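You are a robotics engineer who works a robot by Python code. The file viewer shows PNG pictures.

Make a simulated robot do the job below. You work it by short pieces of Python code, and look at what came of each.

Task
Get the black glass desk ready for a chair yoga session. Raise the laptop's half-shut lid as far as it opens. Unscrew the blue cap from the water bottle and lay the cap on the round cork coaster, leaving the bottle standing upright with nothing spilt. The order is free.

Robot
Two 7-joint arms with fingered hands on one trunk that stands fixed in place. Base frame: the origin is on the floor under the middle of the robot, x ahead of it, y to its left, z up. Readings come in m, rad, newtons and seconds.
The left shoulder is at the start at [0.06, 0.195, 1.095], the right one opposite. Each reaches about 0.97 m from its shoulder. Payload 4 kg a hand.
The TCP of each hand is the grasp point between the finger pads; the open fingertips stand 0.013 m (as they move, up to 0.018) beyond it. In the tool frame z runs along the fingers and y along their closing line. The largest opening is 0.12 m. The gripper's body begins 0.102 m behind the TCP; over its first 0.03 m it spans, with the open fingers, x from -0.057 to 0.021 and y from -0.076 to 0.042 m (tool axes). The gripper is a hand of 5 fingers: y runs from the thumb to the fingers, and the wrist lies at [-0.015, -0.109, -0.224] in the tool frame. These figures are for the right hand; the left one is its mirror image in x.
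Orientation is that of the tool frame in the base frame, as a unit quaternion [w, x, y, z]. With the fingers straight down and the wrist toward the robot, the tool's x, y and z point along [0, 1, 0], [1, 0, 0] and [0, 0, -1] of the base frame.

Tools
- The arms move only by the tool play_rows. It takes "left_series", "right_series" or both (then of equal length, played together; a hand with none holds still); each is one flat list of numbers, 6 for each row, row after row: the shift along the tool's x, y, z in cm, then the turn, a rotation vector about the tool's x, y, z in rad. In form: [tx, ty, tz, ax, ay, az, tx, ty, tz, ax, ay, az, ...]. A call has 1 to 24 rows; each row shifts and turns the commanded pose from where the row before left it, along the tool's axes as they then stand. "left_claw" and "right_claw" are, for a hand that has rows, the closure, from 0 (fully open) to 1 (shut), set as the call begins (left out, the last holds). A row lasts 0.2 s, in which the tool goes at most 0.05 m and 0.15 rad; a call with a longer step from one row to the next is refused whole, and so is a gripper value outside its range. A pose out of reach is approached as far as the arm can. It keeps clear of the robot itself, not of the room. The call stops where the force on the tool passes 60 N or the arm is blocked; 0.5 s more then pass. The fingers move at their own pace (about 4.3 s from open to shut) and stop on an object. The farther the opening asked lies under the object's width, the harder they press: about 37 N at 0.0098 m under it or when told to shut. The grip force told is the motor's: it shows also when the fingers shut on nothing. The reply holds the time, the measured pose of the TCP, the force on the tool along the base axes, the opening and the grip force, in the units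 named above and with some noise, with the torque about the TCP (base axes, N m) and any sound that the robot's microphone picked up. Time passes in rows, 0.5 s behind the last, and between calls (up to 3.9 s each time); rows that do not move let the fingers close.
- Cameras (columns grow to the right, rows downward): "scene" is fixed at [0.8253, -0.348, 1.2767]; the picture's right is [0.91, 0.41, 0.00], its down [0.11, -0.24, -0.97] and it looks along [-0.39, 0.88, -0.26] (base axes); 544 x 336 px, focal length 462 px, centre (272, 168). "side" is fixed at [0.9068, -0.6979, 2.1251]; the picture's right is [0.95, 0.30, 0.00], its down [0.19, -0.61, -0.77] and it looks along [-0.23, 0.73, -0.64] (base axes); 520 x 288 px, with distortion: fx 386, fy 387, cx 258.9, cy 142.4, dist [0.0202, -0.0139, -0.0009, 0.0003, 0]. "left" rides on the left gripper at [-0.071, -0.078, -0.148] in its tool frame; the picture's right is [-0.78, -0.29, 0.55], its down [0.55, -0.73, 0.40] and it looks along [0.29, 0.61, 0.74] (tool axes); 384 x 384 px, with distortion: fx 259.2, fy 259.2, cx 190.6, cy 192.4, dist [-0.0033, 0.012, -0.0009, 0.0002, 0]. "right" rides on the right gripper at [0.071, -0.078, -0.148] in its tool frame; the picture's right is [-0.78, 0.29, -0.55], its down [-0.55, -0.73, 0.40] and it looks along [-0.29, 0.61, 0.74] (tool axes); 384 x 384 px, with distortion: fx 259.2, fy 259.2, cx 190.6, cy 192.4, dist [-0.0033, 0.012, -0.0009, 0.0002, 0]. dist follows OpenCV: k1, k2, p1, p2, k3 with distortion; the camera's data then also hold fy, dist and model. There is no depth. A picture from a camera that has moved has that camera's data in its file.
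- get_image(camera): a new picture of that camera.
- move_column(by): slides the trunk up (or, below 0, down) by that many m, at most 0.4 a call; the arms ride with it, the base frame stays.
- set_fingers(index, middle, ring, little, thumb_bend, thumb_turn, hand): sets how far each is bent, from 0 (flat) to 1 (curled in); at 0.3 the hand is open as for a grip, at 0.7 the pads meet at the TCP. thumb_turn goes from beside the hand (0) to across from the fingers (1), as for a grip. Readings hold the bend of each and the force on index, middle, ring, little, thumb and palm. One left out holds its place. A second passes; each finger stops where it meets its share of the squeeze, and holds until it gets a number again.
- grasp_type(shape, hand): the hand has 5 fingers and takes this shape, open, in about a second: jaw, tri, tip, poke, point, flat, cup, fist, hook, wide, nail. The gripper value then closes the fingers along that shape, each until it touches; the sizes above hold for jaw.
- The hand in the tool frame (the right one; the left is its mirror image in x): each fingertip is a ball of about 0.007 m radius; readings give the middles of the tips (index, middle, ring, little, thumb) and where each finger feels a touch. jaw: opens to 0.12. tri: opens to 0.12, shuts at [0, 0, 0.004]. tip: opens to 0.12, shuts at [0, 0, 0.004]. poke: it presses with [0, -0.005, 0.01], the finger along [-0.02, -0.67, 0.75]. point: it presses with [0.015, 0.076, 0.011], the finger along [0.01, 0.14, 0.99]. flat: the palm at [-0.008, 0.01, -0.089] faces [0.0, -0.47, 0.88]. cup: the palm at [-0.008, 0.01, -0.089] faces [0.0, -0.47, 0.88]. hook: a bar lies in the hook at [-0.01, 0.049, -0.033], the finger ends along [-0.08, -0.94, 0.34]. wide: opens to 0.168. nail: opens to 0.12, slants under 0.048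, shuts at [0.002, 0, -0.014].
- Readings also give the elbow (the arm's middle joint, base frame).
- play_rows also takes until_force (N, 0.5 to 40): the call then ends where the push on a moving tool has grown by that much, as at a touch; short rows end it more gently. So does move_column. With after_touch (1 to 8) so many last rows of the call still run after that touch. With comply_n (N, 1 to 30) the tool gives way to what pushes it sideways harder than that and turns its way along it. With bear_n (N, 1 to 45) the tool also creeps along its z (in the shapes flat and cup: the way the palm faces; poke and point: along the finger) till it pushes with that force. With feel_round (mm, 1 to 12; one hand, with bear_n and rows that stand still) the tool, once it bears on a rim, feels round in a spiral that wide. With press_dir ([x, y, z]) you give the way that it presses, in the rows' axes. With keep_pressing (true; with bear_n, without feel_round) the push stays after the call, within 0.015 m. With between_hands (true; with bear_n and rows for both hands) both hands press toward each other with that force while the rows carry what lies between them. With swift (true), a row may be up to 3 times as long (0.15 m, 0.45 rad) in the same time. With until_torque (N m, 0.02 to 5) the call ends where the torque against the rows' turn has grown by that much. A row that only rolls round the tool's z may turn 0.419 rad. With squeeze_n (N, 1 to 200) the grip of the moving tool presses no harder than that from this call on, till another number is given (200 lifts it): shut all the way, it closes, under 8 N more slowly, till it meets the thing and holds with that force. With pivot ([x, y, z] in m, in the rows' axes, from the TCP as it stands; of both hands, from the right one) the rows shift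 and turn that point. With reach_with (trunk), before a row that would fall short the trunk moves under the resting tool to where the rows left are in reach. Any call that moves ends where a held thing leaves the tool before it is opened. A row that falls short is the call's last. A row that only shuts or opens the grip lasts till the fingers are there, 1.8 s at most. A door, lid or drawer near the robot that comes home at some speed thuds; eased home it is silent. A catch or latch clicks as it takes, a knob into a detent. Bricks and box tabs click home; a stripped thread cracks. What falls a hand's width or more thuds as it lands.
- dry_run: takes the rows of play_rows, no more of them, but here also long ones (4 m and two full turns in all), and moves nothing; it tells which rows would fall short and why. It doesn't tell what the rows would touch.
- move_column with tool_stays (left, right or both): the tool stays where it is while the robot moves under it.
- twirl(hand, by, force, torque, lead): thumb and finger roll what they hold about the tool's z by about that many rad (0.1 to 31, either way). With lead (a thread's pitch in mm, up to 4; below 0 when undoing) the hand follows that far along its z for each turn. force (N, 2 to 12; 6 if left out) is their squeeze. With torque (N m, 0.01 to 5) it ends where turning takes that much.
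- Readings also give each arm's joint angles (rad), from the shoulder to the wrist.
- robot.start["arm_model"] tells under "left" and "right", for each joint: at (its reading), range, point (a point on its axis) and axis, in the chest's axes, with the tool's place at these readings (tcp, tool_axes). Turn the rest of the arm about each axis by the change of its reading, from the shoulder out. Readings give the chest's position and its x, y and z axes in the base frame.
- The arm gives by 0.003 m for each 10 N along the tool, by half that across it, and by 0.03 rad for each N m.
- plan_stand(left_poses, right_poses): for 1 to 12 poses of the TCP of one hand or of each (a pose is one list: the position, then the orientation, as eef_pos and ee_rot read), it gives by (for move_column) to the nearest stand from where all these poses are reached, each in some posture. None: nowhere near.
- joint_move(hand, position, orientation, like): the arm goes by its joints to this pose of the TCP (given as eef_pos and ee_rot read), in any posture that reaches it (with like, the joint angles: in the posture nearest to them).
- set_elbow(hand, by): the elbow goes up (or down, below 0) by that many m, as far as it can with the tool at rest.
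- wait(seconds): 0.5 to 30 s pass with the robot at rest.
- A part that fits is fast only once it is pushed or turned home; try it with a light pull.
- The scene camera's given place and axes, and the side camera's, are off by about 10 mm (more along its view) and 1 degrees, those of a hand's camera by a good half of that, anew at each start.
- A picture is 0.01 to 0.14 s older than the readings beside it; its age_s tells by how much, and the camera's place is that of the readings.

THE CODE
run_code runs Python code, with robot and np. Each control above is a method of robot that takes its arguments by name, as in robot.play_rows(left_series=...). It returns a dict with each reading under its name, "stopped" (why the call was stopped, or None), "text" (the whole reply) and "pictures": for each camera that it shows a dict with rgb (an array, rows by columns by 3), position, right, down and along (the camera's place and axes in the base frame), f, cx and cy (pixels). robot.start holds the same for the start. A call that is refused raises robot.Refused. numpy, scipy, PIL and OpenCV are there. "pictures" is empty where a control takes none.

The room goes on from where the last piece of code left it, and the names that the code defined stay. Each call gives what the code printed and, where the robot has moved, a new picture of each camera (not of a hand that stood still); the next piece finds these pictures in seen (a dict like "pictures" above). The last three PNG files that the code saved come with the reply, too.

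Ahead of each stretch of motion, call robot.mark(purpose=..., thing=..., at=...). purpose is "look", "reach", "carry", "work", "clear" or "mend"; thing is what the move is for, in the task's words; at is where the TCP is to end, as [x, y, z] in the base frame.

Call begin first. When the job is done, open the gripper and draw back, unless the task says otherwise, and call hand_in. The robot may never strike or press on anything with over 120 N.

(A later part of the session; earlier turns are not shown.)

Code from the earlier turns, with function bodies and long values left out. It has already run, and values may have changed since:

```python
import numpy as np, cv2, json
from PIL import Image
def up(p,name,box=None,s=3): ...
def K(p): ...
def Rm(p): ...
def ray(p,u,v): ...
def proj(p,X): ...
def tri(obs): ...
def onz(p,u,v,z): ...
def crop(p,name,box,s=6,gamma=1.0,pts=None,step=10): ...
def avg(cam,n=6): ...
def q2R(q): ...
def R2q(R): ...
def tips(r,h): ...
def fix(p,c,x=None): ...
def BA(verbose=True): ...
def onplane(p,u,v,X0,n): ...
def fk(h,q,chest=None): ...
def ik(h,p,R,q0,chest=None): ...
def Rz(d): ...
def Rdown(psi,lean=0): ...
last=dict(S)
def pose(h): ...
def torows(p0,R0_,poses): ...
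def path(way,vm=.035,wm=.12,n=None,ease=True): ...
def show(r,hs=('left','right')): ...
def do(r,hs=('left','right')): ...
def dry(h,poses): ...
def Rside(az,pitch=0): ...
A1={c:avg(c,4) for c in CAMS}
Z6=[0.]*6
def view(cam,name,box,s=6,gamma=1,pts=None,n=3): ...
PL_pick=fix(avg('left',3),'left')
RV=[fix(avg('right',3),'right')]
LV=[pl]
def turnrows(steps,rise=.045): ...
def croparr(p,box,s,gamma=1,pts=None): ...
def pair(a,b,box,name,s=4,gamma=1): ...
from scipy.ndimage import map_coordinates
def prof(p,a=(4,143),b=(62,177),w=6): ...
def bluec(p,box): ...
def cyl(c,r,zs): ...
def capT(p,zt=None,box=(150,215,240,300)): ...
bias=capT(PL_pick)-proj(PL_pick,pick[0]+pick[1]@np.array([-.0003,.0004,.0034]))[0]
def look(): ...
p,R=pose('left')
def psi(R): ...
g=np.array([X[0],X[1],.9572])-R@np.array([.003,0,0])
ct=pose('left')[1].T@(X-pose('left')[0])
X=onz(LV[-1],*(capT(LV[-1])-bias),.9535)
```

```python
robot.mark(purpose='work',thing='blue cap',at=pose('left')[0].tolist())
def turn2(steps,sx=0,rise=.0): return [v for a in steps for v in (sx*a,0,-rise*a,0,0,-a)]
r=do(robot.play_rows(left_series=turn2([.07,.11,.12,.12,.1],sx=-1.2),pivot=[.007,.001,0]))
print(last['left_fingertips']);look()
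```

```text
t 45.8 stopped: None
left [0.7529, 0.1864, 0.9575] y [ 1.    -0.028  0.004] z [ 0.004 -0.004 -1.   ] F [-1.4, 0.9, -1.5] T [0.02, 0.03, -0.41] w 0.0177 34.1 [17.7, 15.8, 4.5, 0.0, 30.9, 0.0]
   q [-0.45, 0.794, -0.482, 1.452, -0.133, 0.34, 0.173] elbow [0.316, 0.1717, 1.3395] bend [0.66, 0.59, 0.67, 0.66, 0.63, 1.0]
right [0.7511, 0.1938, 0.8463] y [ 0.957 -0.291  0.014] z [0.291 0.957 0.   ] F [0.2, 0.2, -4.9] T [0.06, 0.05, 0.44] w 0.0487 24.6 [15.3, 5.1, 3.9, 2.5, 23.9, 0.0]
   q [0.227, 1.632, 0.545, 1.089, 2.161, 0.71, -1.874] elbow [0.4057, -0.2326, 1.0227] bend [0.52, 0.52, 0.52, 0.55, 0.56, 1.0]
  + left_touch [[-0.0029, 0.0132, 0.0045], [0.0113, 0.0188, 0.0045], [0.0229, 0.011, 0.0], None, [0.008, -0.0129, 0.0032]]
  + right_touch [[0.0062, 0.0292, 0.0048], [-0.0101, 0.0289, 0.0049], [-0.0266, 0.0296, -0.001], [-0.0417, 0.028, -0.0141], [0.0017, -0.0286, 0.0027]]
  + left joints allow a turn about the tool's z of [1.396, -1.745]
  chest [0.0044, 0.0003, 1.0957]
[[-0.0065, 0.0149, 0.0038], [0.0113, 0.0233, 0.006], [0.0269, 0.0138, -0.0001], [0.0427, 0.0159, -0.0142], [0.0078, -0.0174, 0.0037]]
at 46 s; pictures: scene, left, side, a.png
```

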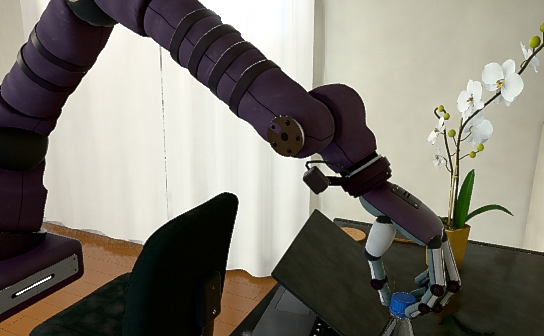

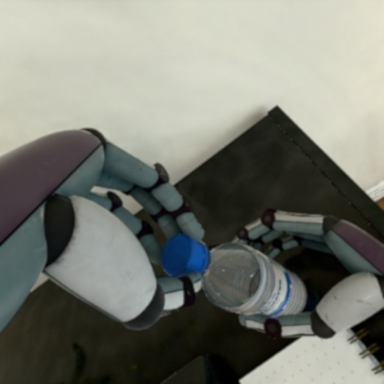

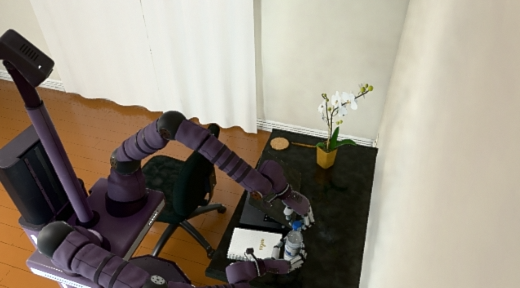

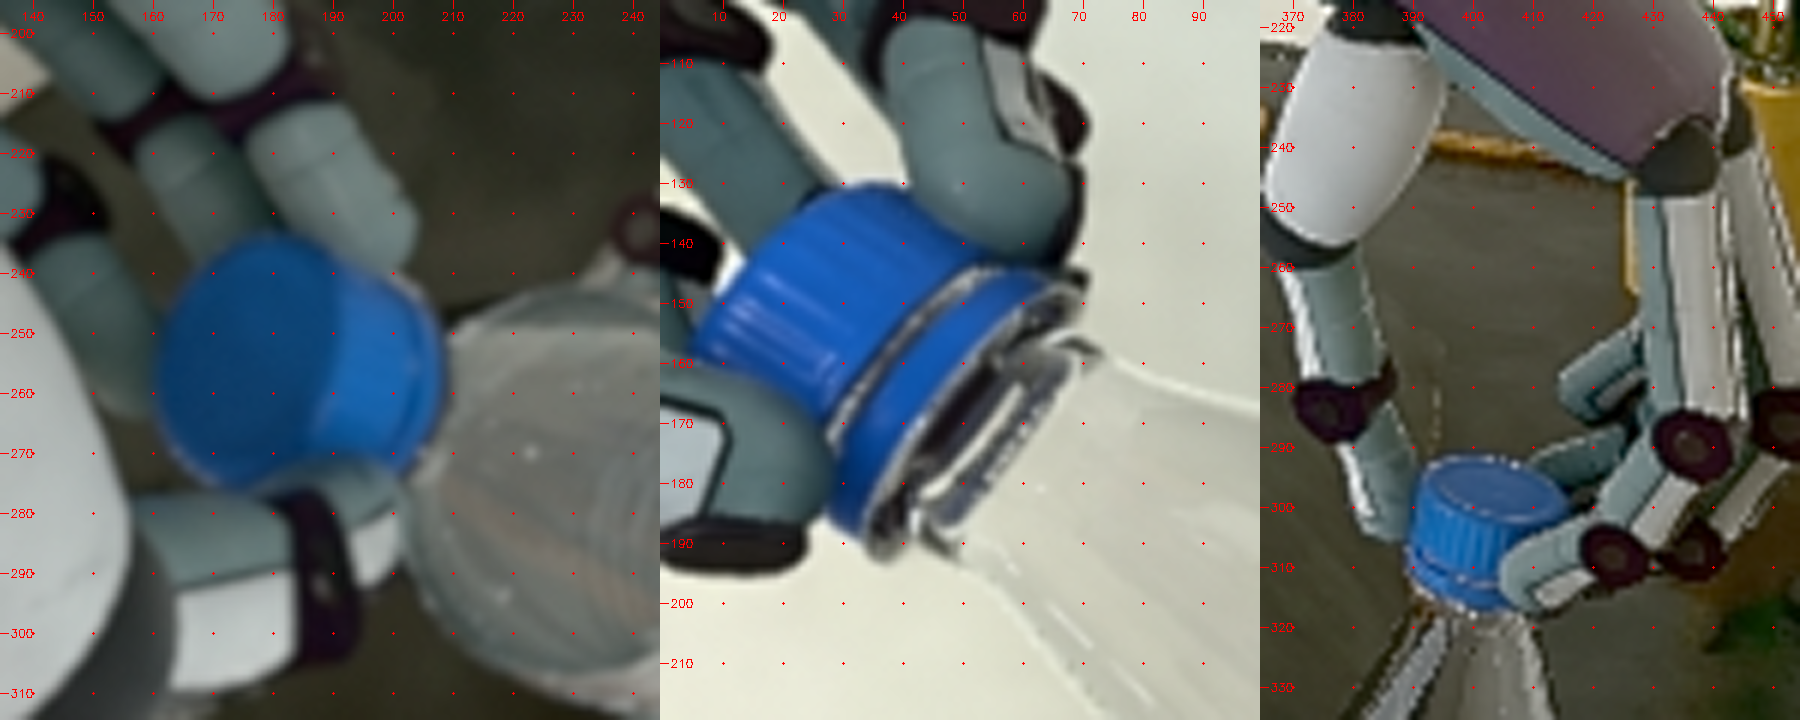

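```python
r=do(robot.play_rows(left_series=turn2([.08,.1,.08],sx=-.6),pivot=[.009,.002,0]))
print(last['left_fingertips']);look()
```

```text
t 47.4 stopped: stopped in row 3 (left hand): the held thing left the tool; the commanded pose is now the measured one
left [0.7585, 0.1829, 0.9589] y [0.972 0.233 0.007] z [ 0.009 -0.007 -1.   ] F [4.3, -0.3, -1.9] T [0.0, 0.0, -0.05] w 0.0 34.3 [0.0, 4.5, 0.1, 0.0, 0.1, 0.0]
   q [-0.628, 0.925, -0.731, 1.422, -0.082, 0.372, 0.492] elbow [0.3139, 0.1134, 1.3285] bend [0.73, 0.72, 0.71, 0.72, 0.78, 0.92]
right [0.7481, 0.1938, 0.8485] y [ 0.955 -0.294  0.046] z [0.295 0.956 0.005] F [-4.0, 0.3, -2.0] T [-0.05, -0.52, 0.02] w 0.0491 25.2 [9.8, 4.0, 4.2, 2.2, 25.6, 0.0]
   q [0.227, 1.637, 0.545, 1.094, 2.162, 0.738, -1.904] elbow [0.4064, -0.2328, 1.022] bend [0.54, 0.53, 0.52, 0.54, 0.54, 1.0]
  + left_touch [None, [0.0128, -0.0055, 0.0023], None, None, None]
  + right_touch [[0.0055, 0.0271, 0.0028], [-0.0097, 0.0279, 0.0029], [-0.0272, 0.0301, -0.0008], [-0.0422, 0.029, -0.0144], [-0.0032, -0.0289, 0.0034]]
  + left joints allow a turn about the tool's z of [1.745, -1.396]
  + stopped in row 3 (left hand) the held thing left the tool; the commanded pose is now the measured one
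  chest [0.0044, -0.0, 1.0957]
[[-0.0088, -0.0039, 0.0006], [0.011, 0.0008, 0.0023], [0.027, 0.0053, -0.0015], [0.0438, 0.0029, -0.0149], [-0.022, 0.0091, -0.0055]]
at 47 s; pictures: scene, left, side, a.png
```

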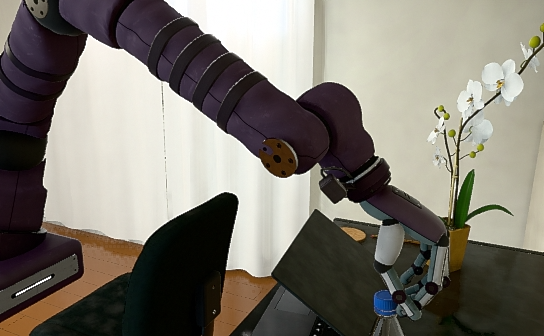

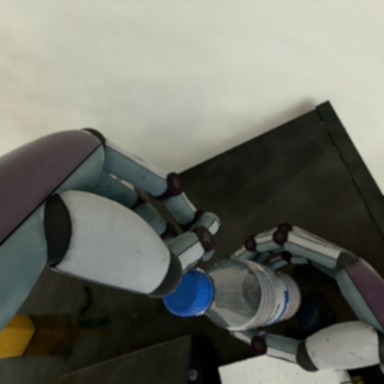

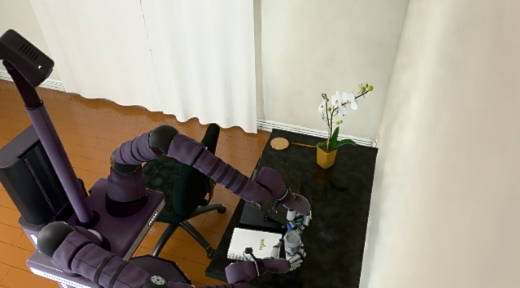

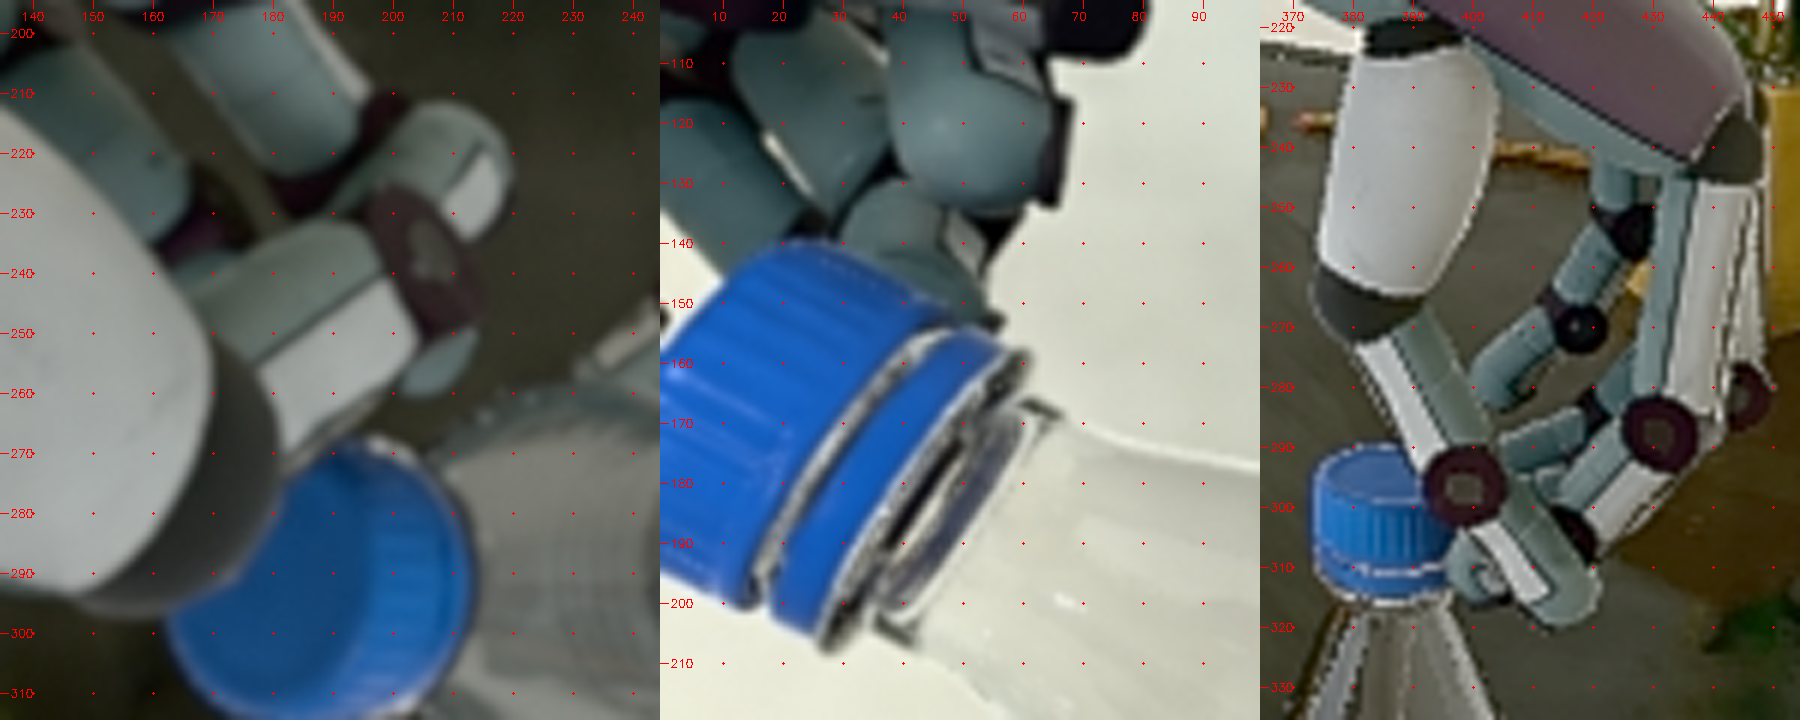

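```python
robot.mark(purpose='mend',thing='blue cap',at=pose('left')[0].tolist())
r=do(robot.play_rows(left_series=[-.25,.1,0,0,0,0, -.25,.1,0,0,0,0]+Z6*5+[.3,-.15,0,0,0,0]*3,left_claw=.5))
print(last['left_fingertips']);look()
X=onz(LV[-1],*(capT(LV[-1])-bias),.9535);print(X,pose('left')[1].T@(X-pose('left')[0]))
for p_ in RV: print(prof(p_))
pair(RV[3],RV[-1],(0,120,80,220),'b.png',9)
pair(RV[0],RV[-1],(0,100,340,384),'c.png',2)
```

```text
t 49.9 stopped: None
left [0.7528, 0.1882, 0.9601] y [0.972 0.236 0.006] z [ 0.008 -0.006 -1.   ] F [-0.8, 1.0, 0.6] T [-0.02, 0.0, 0.01] w 0.0601 0.1 [0.0, 0.1, 0.0, 0.1, 0.1, 0.0]
   q [-0.634, 0.913, -0.737, 1.447, -0.082, 0.363, 0.485] elbow [0.3121, 0.114, 1.329] bend [0.5, 0.5, 0.5, 0.5, 0.5, 1.0]
right [0.7488, 0.1948, 0.8465] y [ 0.954 -0.297  0.029] z [0.298 0.955 0.001] F [0.1, 0.4, -4.5] T [0.03, -0.02, -0.01] w 0.0483 24.9 [12.4, 5.0, 3.8, 2.1, 23.7, 0.0]
   q [0.229, 1.635, 0.546, 1.096, 2.169, 0.728, -1.899] elbow [0.4064, -0.2328, 1.022] bend [0.52, 0.52, 0.52, 0.56, 0.56, 1.0]
  + right_touch [[0.0058, 0.0292, 0.0038], [-0.0114, 0.0293, 0.0035], [-0.0282, 0.0304, -0.0005], [-0.042, 0.0277, -0.0138], [0.0, -0.0289, 0.0027]]
  + left joints allow a turn about the tool's z of [1.745, -1.396]
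  chest [0.0043, 0.0001, 1.0957]
[[-0.0057, 0.0377, 0.0045], [0.0112, 0.0375, 0.0049], [0.0265, 0.0381, 0.0001], [0.0425, 0.0402, -0.0152], [-0.0002, -0.0383, 0.0041]]
[0.7504 0.1929 0.9535] [ 0.0052 -0.0012  0.0066]
[ 6.6 35.6 38.5 48.2]
[ 7.5 35.3 38.1 47.7]
[ 9.6 36.9 40.2 49.2]
[ 7.4 35.5 38.2 47.7]
[ 8.4 36.7 39.3 49. ]
[40.8 48.8]
[41.1 49.5]
[ 8.4 36.3 38.7 48.3]
[ 7.5 35.7 38.  47.8]
[ 7.9 35.9 37.9 47.7]
[ 7.3 35.2 37.7 47.4]
[ 6.5 37.  40.3 50.2]
[ 6.7 34.8 38.  47.2]
at 50 s; pictures: scene, left, side, a.png, b.png, c.png
```

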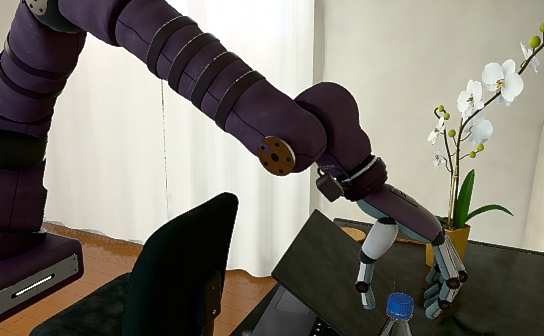

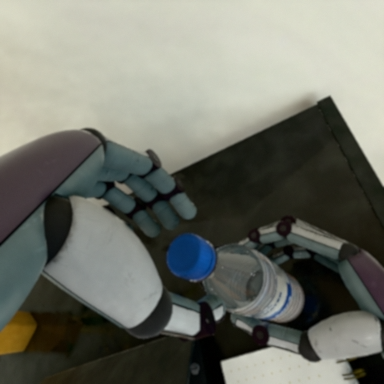

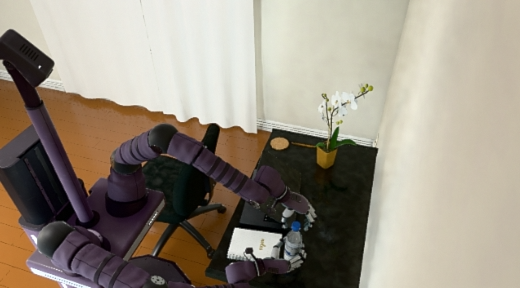

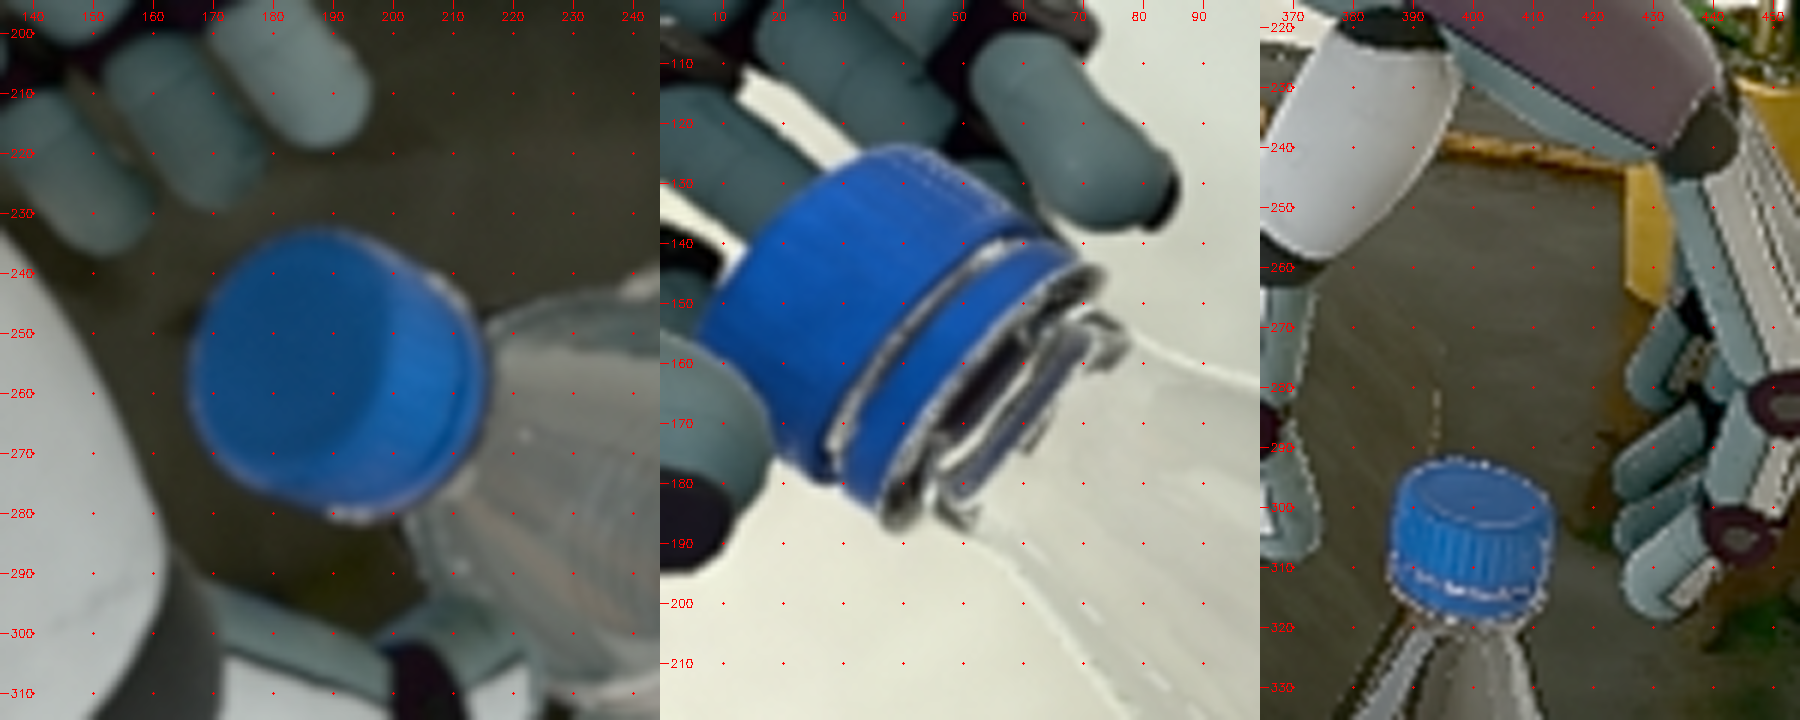

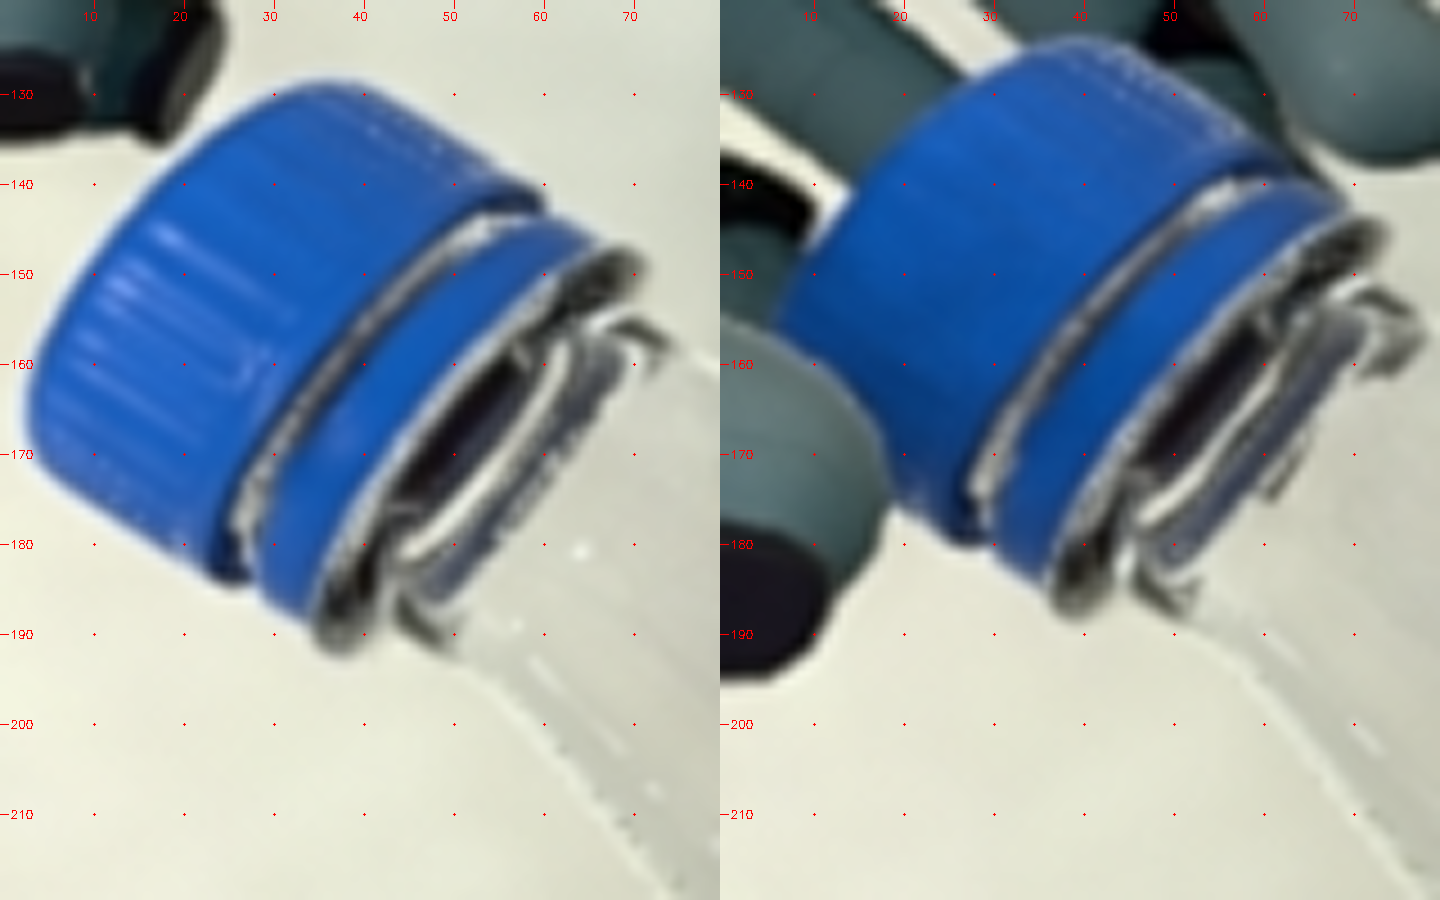

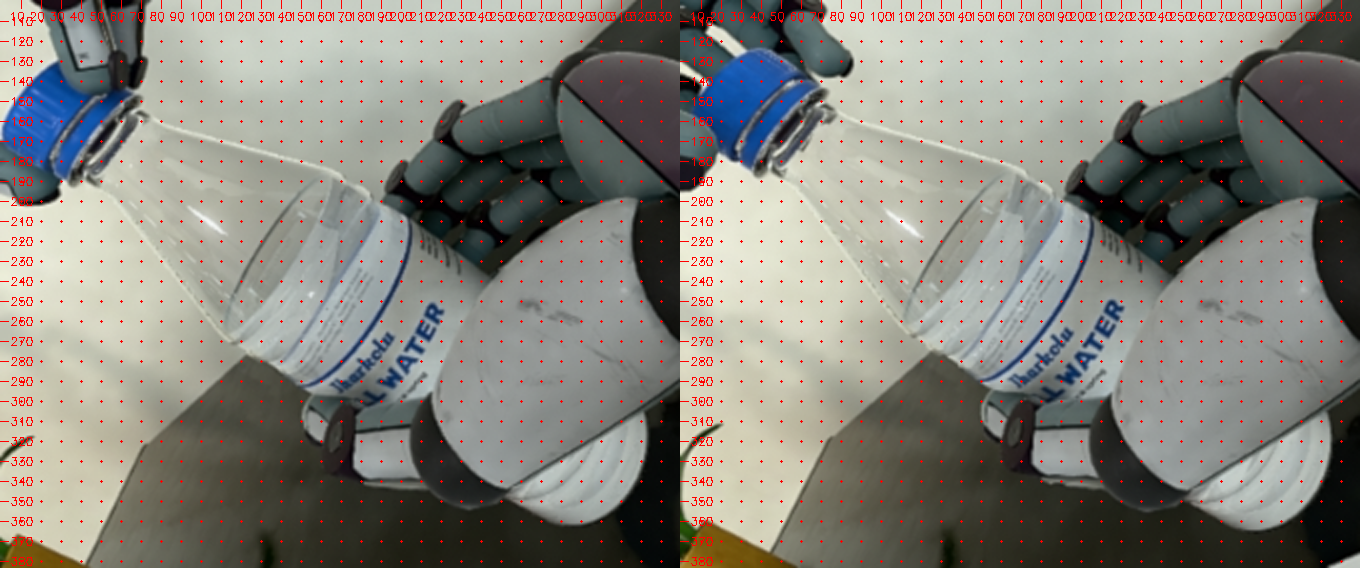

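```python
def gripsim(xf,xc0,Fq,xt0=0.,mu=.6,kf=1.5,kty=1.8,ktx=2.3,Rc=15.9,rf=5.,rt=5.,amax=110,use=None,fence=None,fxmax=99,nper=60,klat=.25):
    # vectorised over cases; mm, N. cap turns clockwise-from-above relative to the hand
    xc0,Fq,xt0=np.broadcast_arrays(*[np.atleast_1d(np.array(v,float)) for v in (xc0,Fq,xt0)]);n=len(xc0);m=len(xf)+1
    rr=np.array([rf]*(m-1)+[rt]);L=Rc+rr
    c=np.stack([xc0,np.zeros(n)],1);c0=c.copy()
    x=np.concatenate([np.tile(xf,(n,1)),xt0[:,None]],1).astype(float)
    dx=x-xc0[:,None];y=np.sqrt(np.maximum(L**2-dx**2,0));y[:,-1]*=-1
    act=np.abs(dx[:,:-1])<18.5
    if use is not None: act&=np.array(use,bool)
    y[:,:-1]=np.where(act,y[:,:-1],13.8 if fence is None else np.array(fence,float))
    p=np.stack([x,y],2);aim0=p.copy()
    off=np.zeros((n,m));off[:,:-1]=-(act*1.)*(Fq/np.maximum(act.sum(1),1))[:,None]/kf;off[:,-1]=Fq/kty
    k=np.array([[15,kf]]*(m-1)+[[ktx,kty]]);kn=25.;kt=25.
    ft=np.zeros((n,m));out=[];dp=np.zeros_like(p);dc=np.zeros_like(c);lost=np.zeros(n,bool)
    for it in range(-20*nper,amax*nper):
        s=min(1,(it+20*nper)/(15*nper));da=np.radians(1/nper) if it>=0 else 0
        aim=aim0.copy();aim[...,1]+=s*off
        d=p-c[:,None];D=np.linalg.norm(d,axis=2);nn=d/D[...,None];t=np.stack([-nn[...,1],nn[...,0]],2)
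        N=kn*np.maximum(L-D,0)
        ft=np.clip(ft+kt*(Rc*da-((dp-dc[:,None])*t).sum(2)),-mu*N,mu*N)
        f=N[...,None]*nn+ft[...,None]*t
        fs=k*(aim-p);fs[:,-1,0]=np.clip(fs[:,-1,0],-fxmax,fxmax)
        dp=.8*dp+(f+fs)/90;dc=.8*dc+(-f.sum(1)+klat*(c0-c))/160
        p=p+dp;c=c+dc
        lost|=(np.abs(d[:,-1,0])>19)|(c[:,1]<-8)
        if it>=0 and it%nper==0: out.append(np.concatenate([np.where(lost,0,ft.sum(1)*Rc/1000)[:,None],c,p[:,-1],p[:,:-1,1],N],1))
    return np.array(out)
o=gripsim([-9,9],0,30);print('tri');print(np.round(o[0:80:6,0],2))
o=gripsim([-6.3,11.3,27],4,32);print('jaw');print(np.round(o[0:80:6,0],2))
o=gripsim([-6.3,11.3,27],10.5,30);print('jaw offset');print(np.round(o[0:30:6,0],2))
```

```text
tri
[[  0.01   0.    -0.07   0.   -19.84  18.23  18.23  12.63  12.63  28.1 ]
 [  0.14   1.07  -0.03   2.59 -19.74  17.52  18.81  13.27  12.96  28.28]
 [  0.26   1.99   0.06   5.02 -19.45  16.73  19.24  14.84  13.64  28.84]
 [  0.37   2.85   0.15   7.38 -19.03  15.84  19.61  16.79  14.27  29.82]
 [  0.47   3.64   0.24   9.65 -18.47  14.85  19.92  19.09  14.85  31.18]
 [  0.56   4.37   0.34  11.82 -17.77  13.75  20.17  21.68  15.38  32.89]
 [  0.63   5.02   0.42  13.87 -16.96  12.55  20.38  24.52  15.86  34.89]
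 [  0.69   5.59   0.5   15.79 -16.02  11.25  20.54  27.54  16.28  37.13]
 [  0.73   6.07   0.56  17.55 -14.97   9.86  20.66  30.7   16.63  39.53]
 [  0.75   6.45   0.62  19.14 -13.81   8.38  20.74  33.92  16.9   42.03]
 [  0.76   6.72   0.65  20.55 -12.56   6.82  20.79  37.13  17.1   44.52]
 [  0.75   6.9    0.66  21.75 -11.22   5.19  20.82  40.28  17.21  46.92]
 [  0.73   6.96   0.65  22.74  -9.8    3.5   20.81  43.29  17.23  49.14]
 [  0.68   6.9    0.62  23.51  -8.31   1.75  20.78  46.09  17.16  51.08]]
jaw
[[  0.07   4.    -0.07  -0.   -19.39  17.51  18.91  13.8   12.95  14.01   0.    29.35]
 [  0.2    5.19   0.13   2.67 -19.45  16.85  19.61  13.8   12.92  14.2    0.    29.03]
 [  0.31   6.06   0.4    5.07 -19.31  16.15  20.1   13.8   14.57  15.06   0.    29.19]
 [  0.42   6.86   0.67   7.42 -19.03  15.34  20.53  13.8   16.58  15.86   0.    29.78]
 [  0.36   8.18   0.99   6.23 -18.73  14.47  20.99  13.8   14.84  17.33   0.    27.28]
 [  0.12  10.56   0.53  -0.15 -16.44  12.14  20.7   13.8    6.38  17.72   0.    21.01]
 [  0.09  12.24  -0.03  -2.38 -13.94   9.2   20.18  14.35   2.44  16.8    3.12  17.85]
 [  0.04  14.13  -1.56  -3.82 -11.06   7.52  18.62  14.6    0.    13.87   2.87  14.77]
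 [  0.    18.9   -8.41  -1.24  -3.21   7.52  10.9   13.8    0.     3.12   0.     2.5 ]
 [  0.    19.86  -8.38  -0.26  -2.83   7.52  10.43  13.8    0.     3.47   0.     0.54]
 [  0.    19.86  -8.38  -0.26  -2.83   7.52  10.43  13.8    0.     3.47   0.     0.54]
 [  0.    19.86  -8.38  -0.26  -2.83   7.52  10.43  13.8    0.     3.47   0.     0.54]
 [  0.    19.86  -8.38  -0.26  -2.83   7.52  10.43  13.8    0.     3.47   0.     0.54]
 [  0.    19.86  -8.38  -0.26  -2.83   7.52  10.43  13.8    0.     3.47   0.     0.54]]
jaw offset
[[  0.2   10.7    0.02  -0.96 -16.21  11.22  20.52  12.16   7.82   9.52   8.76  22.92]
 [  0.16  12.27  -0.73  -3.36 -13.4    8.21  19.81  12.7    3.62   8.32  13.16  19.57]
 [  0.15  13.72  -1.8   -4.65 -10.31   5.77  18.67  12.86   0.     6.7   15.05  16.43]
 [  0.    15.15  -4.65  -5.19  -6.17   5.77  15.76  11.25   0.     2.56  13.84  12.53]
 [  0.    16.05  -6.65  -4.29  -3.79   5.77  14.22  10.33   0.     0.     9.75   9.12]]
at 50 s; pictures: none, as the robot has not moved
```

```python
xs=np.array([-10,-8,-6,-4,-2,0,2,4]);Fs=np.array([15,22,30,37,45])
XX,FF=np.meshgrid(xs,Fs)
def scan(name,xf,**k):
    o=gripsim(xf,XX.ravel(),FF.ravel(),amax=100,nper=30,**k);print(name,k,' cols x',xs,' rows F',Fs)
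    print(np.hstack([np.round(o[...,0].max(0).reshape(XX.shape),2),o[...,0].argmax(0).reshape(XX.shape)]))
for mu in (.5,.6):
    scan('tri',[-9,9],mu=mu)
    scan('jaw',[-6.3,11.3,27],mu=mu)
    scan('tip',[0],mu=mu)
scan('tri',[-9,9],mu=.55,fxmax=32)
scan('jaw',[-6.3,11.3,27],mu=.55,fxmax=32)
```

```text
tri {'mu': 0.5}  cols x [-10  -8  -6  -4  -2   0   2   4]  rows F [15 22 30 37 45]
[[ 0.07  0.03  0.08  0.13  0.19  0.25  0.18  0.13  7.   20.    4.    6.    8.   10.    7.    5.  ]
 [ 0.08  0.04  0.11  0.19  0.28  0.38  0.28  0.19  8.    2.    5.    8.   12.   17.   12.    7.  ]
 [ 0.    0.04  0.14  0.25  0.39  0.58  0.4   0.26  0.    0.    7.   13.   20.   33.   20.   11.  ]
 [ 0.    0.    0.16  0.31  0.51  0.63  0.62  0.34  0.    0.    9.   18.   33.   55.   54.   17.  ]
 [ 0.    0.    0.18  0.39  0.5   0.51  0.51  0.43  0.    0.   13.   30.   51.   51.   50.   26.  ]]
jaw {'mu': 0.5}  cols x [-10  -8  -6  -4  -2   0   2   4]  rows F [15 22 30 37 45]
[[ 0.04  0.1   0.05  0.09  0.15  0.2   0.22  0.16  4.    7.   18.    3.    5.    7.    8.    5.  ]
 [ 0.04  0.14  0.06  0.13  0.21  0.3   0.33  0.24  4.   12.    1.    4.    7.   11.   12.    8.  ]
 [ 0.    0.2   0.07  0.17  0.29  0.42  0.48  0.33  0.   19.    1.    6.   11.   18.   21.   13.  ]
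 [ 0.    0.25  0.08  0.2   0.35  0.55  0.74  0.43  0.   31.    0.    7.   15.   28.   57.   20.  ]
 [ 0.    0.16  0.2   0.22  0.44  0.62  0.62  0.62  0.   44.    8.    9.   24.   52.   52.   53.  ]]
tip {'mu': 0.5}  cols x [-10  -8  -6  -4  -2   0   2   4]  rows F [15 22 30 37 45]
[[ 0.02  0.02  0.07  0.12  0.17  0.23  0.18  0.13  5.    1.    3.    5.    7.    9.    7.    5.  ]
 [ 0.    0.03  0.1   0.17  0.25  0.34  0.27  0.19  0.    2.    5.    8.   11.   15.   12.    8.  ]
 [ 0.    0.04  0.13  0.23  0.35  0.51  0.39  0.26  0.    2.    7.   12.   17.   26.   19.   13.  ]
 [ 0.    0.04  0.16  0.29  0.46  0.67  0.52  0.32  0.    3.   10.   17.   27.   54.   32.   19.  ]
 [ 0.    0.04  0.18  0.36  0.49  0.49  0.48  0.43  0.    3.   14.   28.   48.   48.   48.   40.  ]]
tri {'mu': 0.6}  cols x [-10  -8  -6  -4  -2   0   2   4]  rows F [15 22 30 37 45]
[[ 0.12  0.06  0.12  0.17  0.24  0.3   0.23  0.17 10.    3.    5.    7.   10.   12.    9.    7.  ]
 [ 0.18  0.09  0.17  0.25  0.36  0.47  0.35  0.26 16.    4.    7.   11.   16.   21.   16.   11.  ]
 [ 0.26  0.11  0.22  0.35  0.53  0.77  0.54  0.37 30.    6.   11.   17.   28.   60.   30.   18.  ]
 [ 0.22  0.12  0.27  0.45  0.66  0.66  0.65  0.55 49.    7.   15.   27.   56.   56.   56.   35.  ]
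 [ 0.01  0.12  0.31  0.51  0.53  0.54  0.54  0.56  0.    7.   23.   51.   52.   52.   52.   48.  ]]
jaw {'mu': 0.6}  cols x [-10  -8  -6  -4  -2   0   2   4]  rows F [15 22 30 37 45]
[[ 0.08  0.14  0.08  0.13  0.19  0.25  0.27  0.2   7.    9.    3.    4.    7.    9.    9.    7.  ]
 [ 0.12  0.2   0.11  0.19  0.28  0.38  0.41  0.3  11.   15.    3.    6.   10.   15.   16.   11.  ]
 [ 0.16  0.29  0.14  0.25  0.38  0.56  0.62  0.44 18.   25.    4.   10.   16.   25.   30.   19.  ]
 [ 0.21  0.35  0.16  0.3   0.49  0.77  0.76  0.66 30.   50.    5.   13.   23.   57.   58.   38.  ]
 [ 0.    0.16  0.18  0.35  0.63  0.64  0.65  0.65  0.   44.   13.   18.   52.   53.   53.   54.  ]]
tip {'mu': 0.6}  cols x [-10  -8  -6  -4  -2   0   2   4]  rows F [15 22 30 37 45]
[[ 0.01  0.06  0.1   0.16  0.21  0.28  0.23  0.17 15.    3.    5.    7.    9.   11.    9.    7.  ]
 [ 0.01  0.08  0.15  0.23  0.32  0.43  0.35  0.25  1.    4.    7.   10.   14.   19.   15.   11.  ]
 [ 0.02  0.1   0.2   0.32  0.46  0.83  0.51  0.35  4.    6.   11.   16.   23.   59.   26.   18.  ]
 [ 0.01  0.12  0.24  0.4   0.66  0.67  0.65  0.45  0.    8.   15.   25.   54.   54.   54.   29.  ]
 [ 0.    0.13  0.3   0.46  0.49  0.49  0.48  0.45  0.   12.   25.   48.   48.   48.   48.   47.  ]]
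tri {'mu': 0.55, 'fxmax': 32}  cols x [-10  -8  -6  -4  -2   0   2   4]  rows F [15 22 30 37 45]
[[ 0.1   0.05  0.1   0.15  0.21  0.27  0.21  0.15  9.    3.    4.    6.    9.   11.    8.    6.  ]
 [ 0.14  0.06  0.14  0.22  0.32  0.42  0.31  0.22 13.    3.    6.   10.   14.   19.   14.    9.  ]
 [ 0.11  0.08  0.18  0.3   0.45  0.63  0.46  0.31 14.    4.    9.   15.   23.   37.   24.   14.  ]
 [ 0.    0.08  0.21  0.38  0.55  0.55  0.55  0.42  0.    4.   12.   22.   36.   36.   36.   23.  ]
 [ 0.    0.08  0.24  0.44  0.45  0.46  0.47  0.5   0.    3.   18.   35.   35.   35.   35.   34.  ]]
jaw {'mu': 0.55, 'fxmax': 32}  cols x [-10  -8  -6  -4  -2   0   2   4]  rows F [15 22 30 37 45]
[[ 0.06  0.12  0.06  0.11  0.17  0.23  0.24  0.18  6.    8.    2.    4.    6.    8.    8.    6.  ]
 [ 0.08  0.17  0.09  0.16  0.24  0.34  0.37  0.27  9.   13.    2.    5.    9.   13.   14.   10.  ]
 [ 0.05  0.24  0.11  0.21  0.33  0.48  0.54  0.39  6.   22.    2.    8.   13.   21.   25.   16.  ]
 [ 0.    0.29  0.12  0.25  0.42  0.63  0.63  0.52  0.   36.    2.   10.   19.   35.   35.   26.  ]
 [ 0.    0.14  0.19  0.28  0.55  0.55  0.55  0.56  0.   35.    8.   14.   34.   34.   34.   35.  ]]
at 50 s; pictures: none, as the robot has not moved
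```

```python
ps=view('scene','a.png',(330,150,500,336),s=6,gamma=.55,pts=tips(last,'left'),n=6)
def intool(p,uv,x,P):
    X=onplane(p,*uv,P[0]+x*P[1][:,0],P[1][:,0]);return np.round(1000*(P[1].T@(X-P[0]))[1:],1)
y1=np.array([.882,.472,.001]);z1=np.array([.004,-.005,-1]);P1=(np.array([.6303,.7052,1.0127]),np.stack([np.cross(y1,z1),y1,z1],1))
f1=fix(A1['scene'],'scene')
for nm,uv,x in [('ringPIP',(396.5,142.3),.027),('ringDIP',(383.5,140.3),.025),('idxMCP',(406,121.5),-.009),('idxPIP',(414.5,144),-.009),('idxDIP',(410.5,157),-.008),('thMCP',(369,135),0),('thIP',(365.3,152.5),0),('thBase',(381,112),0)]: print(nm,intool(f1,uv,x,P1))
view('side','b.png',(240,170,340,280),s=9,gamma=.55,n=6);
```

```text
ringPIP [ 30.7 -38.3]
ringDIP [ -1.2 -43.4]
idxMCP [ 36.  -93.1]
idxPIP [ 60.2 -41.8]
idxDIP [ 54.2 -11.3]
thMCP [-43.4 -60.5]
thIP [-49.2 -19.9]
thBase [ -19.8 -112.8]
at 50 s; pictures: a.png, b.png
```

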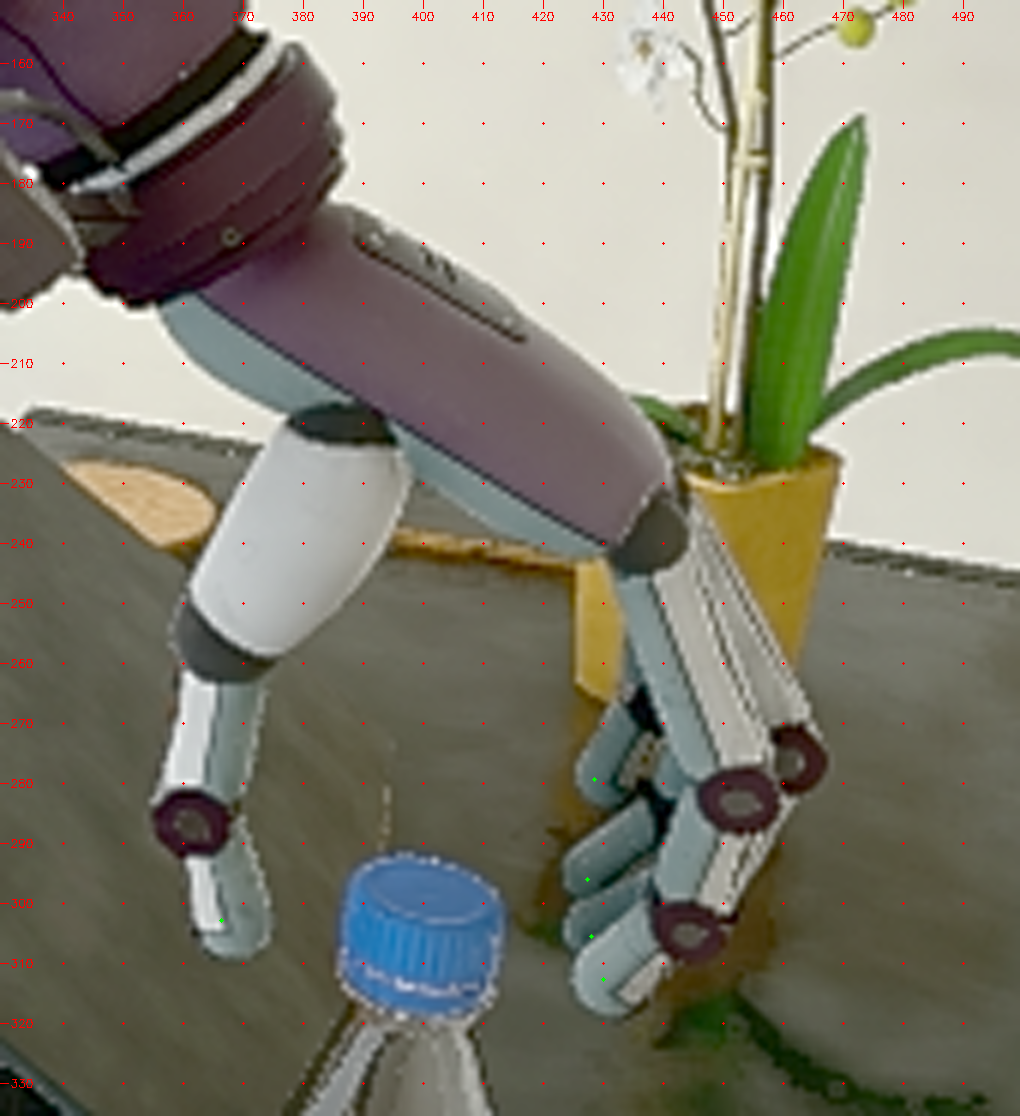

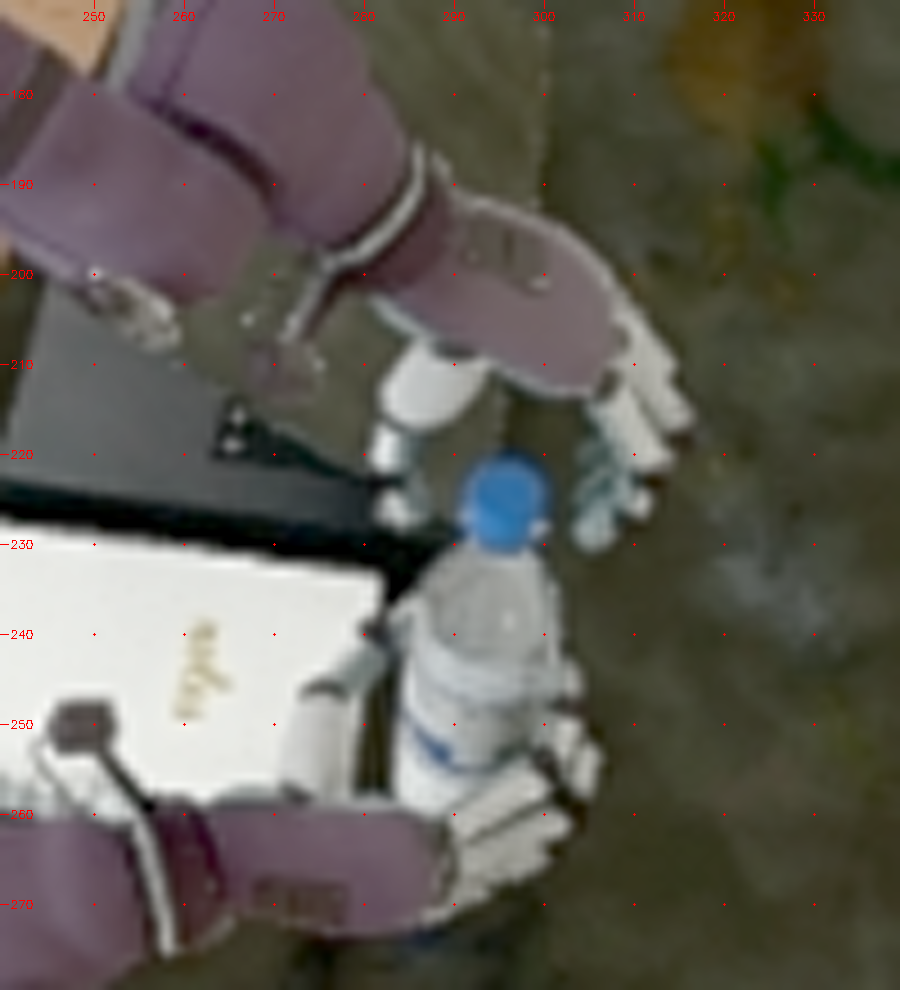

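```python
from scipy.ndimage import gaussian_filter, gaussian_filter1d
def rect(p,c,half=(.024,.02),res=.0001):
    o=np.array(p['position']);w=c-o;w[2]=0;w/=np.linalg.norm(w);u=np.cross(w,[0,0,1.]);
    a,b=np.meshgrid(np.arange(-half[0],half[0],res),np.arange(half[1],-half[1],-res))
    uv=proj(p,c+a.reshape(-1,1)*u+b.reshape(-1,1)*np.array([0,0,1.]))
    return np.stack([map_coordinates(p['rgb'][...,k],[uv[:,1],uv[:,0]],order=3,mode='nearest').reshape(a.shape) for k in range(3)],2)
RV.append(fix(avg('right',10),'right'))
idx=[0,1,3,4,7,8,9,10,len(RV)-1];ims=[]
for i in idx:
    p=RV[i];a=p['rgb'][100:220,0:90];m=(a[...,2]-a[...,0]>45)
    n_,l,st,c=cv2.connectedComponentsWithStats(m.astype(np.uint8),connectivity=4);o=np.argsort(-st[1:,4])+1
    uv=c[o[1]]+[0,100];o_,d=ray(p,*uv);cc=o_+d*.172
    im=np.clip(rect(p,cc+[0,0,.005]),0,255)
    g=im[...,1]+im[...,2];hp=gaussian_filter(g,(14,3))-gaussian_filter(g,(14,22))
    im2=im.copy();im2[95:150]=np.clip(128+hp[95:150,:,None]*14,0,255)
    im2=im2.astype(np.uint8);cv2.putText(im2,str(i),(5,25),0,.8,(255,0,0),2);ims.append(im2)
Image.fromarray(np.vstack([np.hstack(ims[k:k+3]) for k in (0,3,6)])).save('a.png')
```

```text
Traceback (most recent call last):
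  File "code35", line 13, in <module>
    uv=c[o[1]]+[0,100];o_,d=ray(p,*uv);cc=o_+d*.172
         ~^^^
IndexError: index 1 is out of bounds for axis 0 with size 1
at 50 s; pictures: none, as the robot has not moved
```

```python
ims=[]
def ringuv(p):
    a=p['rgb'][100:220,0:90]
    for th in (60,70,80,90,100):
        n_,l,st,c=cv2.connectedComponentsWithStats((a[...,2]-a[...,0]>th).astype(np.uint8),connectivity=4);o=np.argsort(-st[1:,4])+1
        if len(o)>1 and st[o[1],4]>120: return c[o[1]]+[0,100]
for i in idx:
    p=RV[i];o_,d=ray(p,*ringuv(p));cc=o_+d*.172
    im=np.clip(rect(p,cc+[0,0,.005]),0,255)
    g=im[...,1]+im[...,2];hp=gaussian_filter(g,(14,3))-gaussian_filter(g,(14,22))
    im2=im.copy();im2[115:170]=np.clip(128+hp[115:170,:,None]*14,0,255)
    im2=im2.astype(np.uint8);cv2.putText(im2,str(i),(5,25),0,.8,(255,0,0),2);ims.append(im2)
Image.fromarray(np.vstack([np.hstack(ims[k:k+3]) for k in (0,3,6)])).save('a.png')
```

```text
at 50 s; pictures: a.png
```

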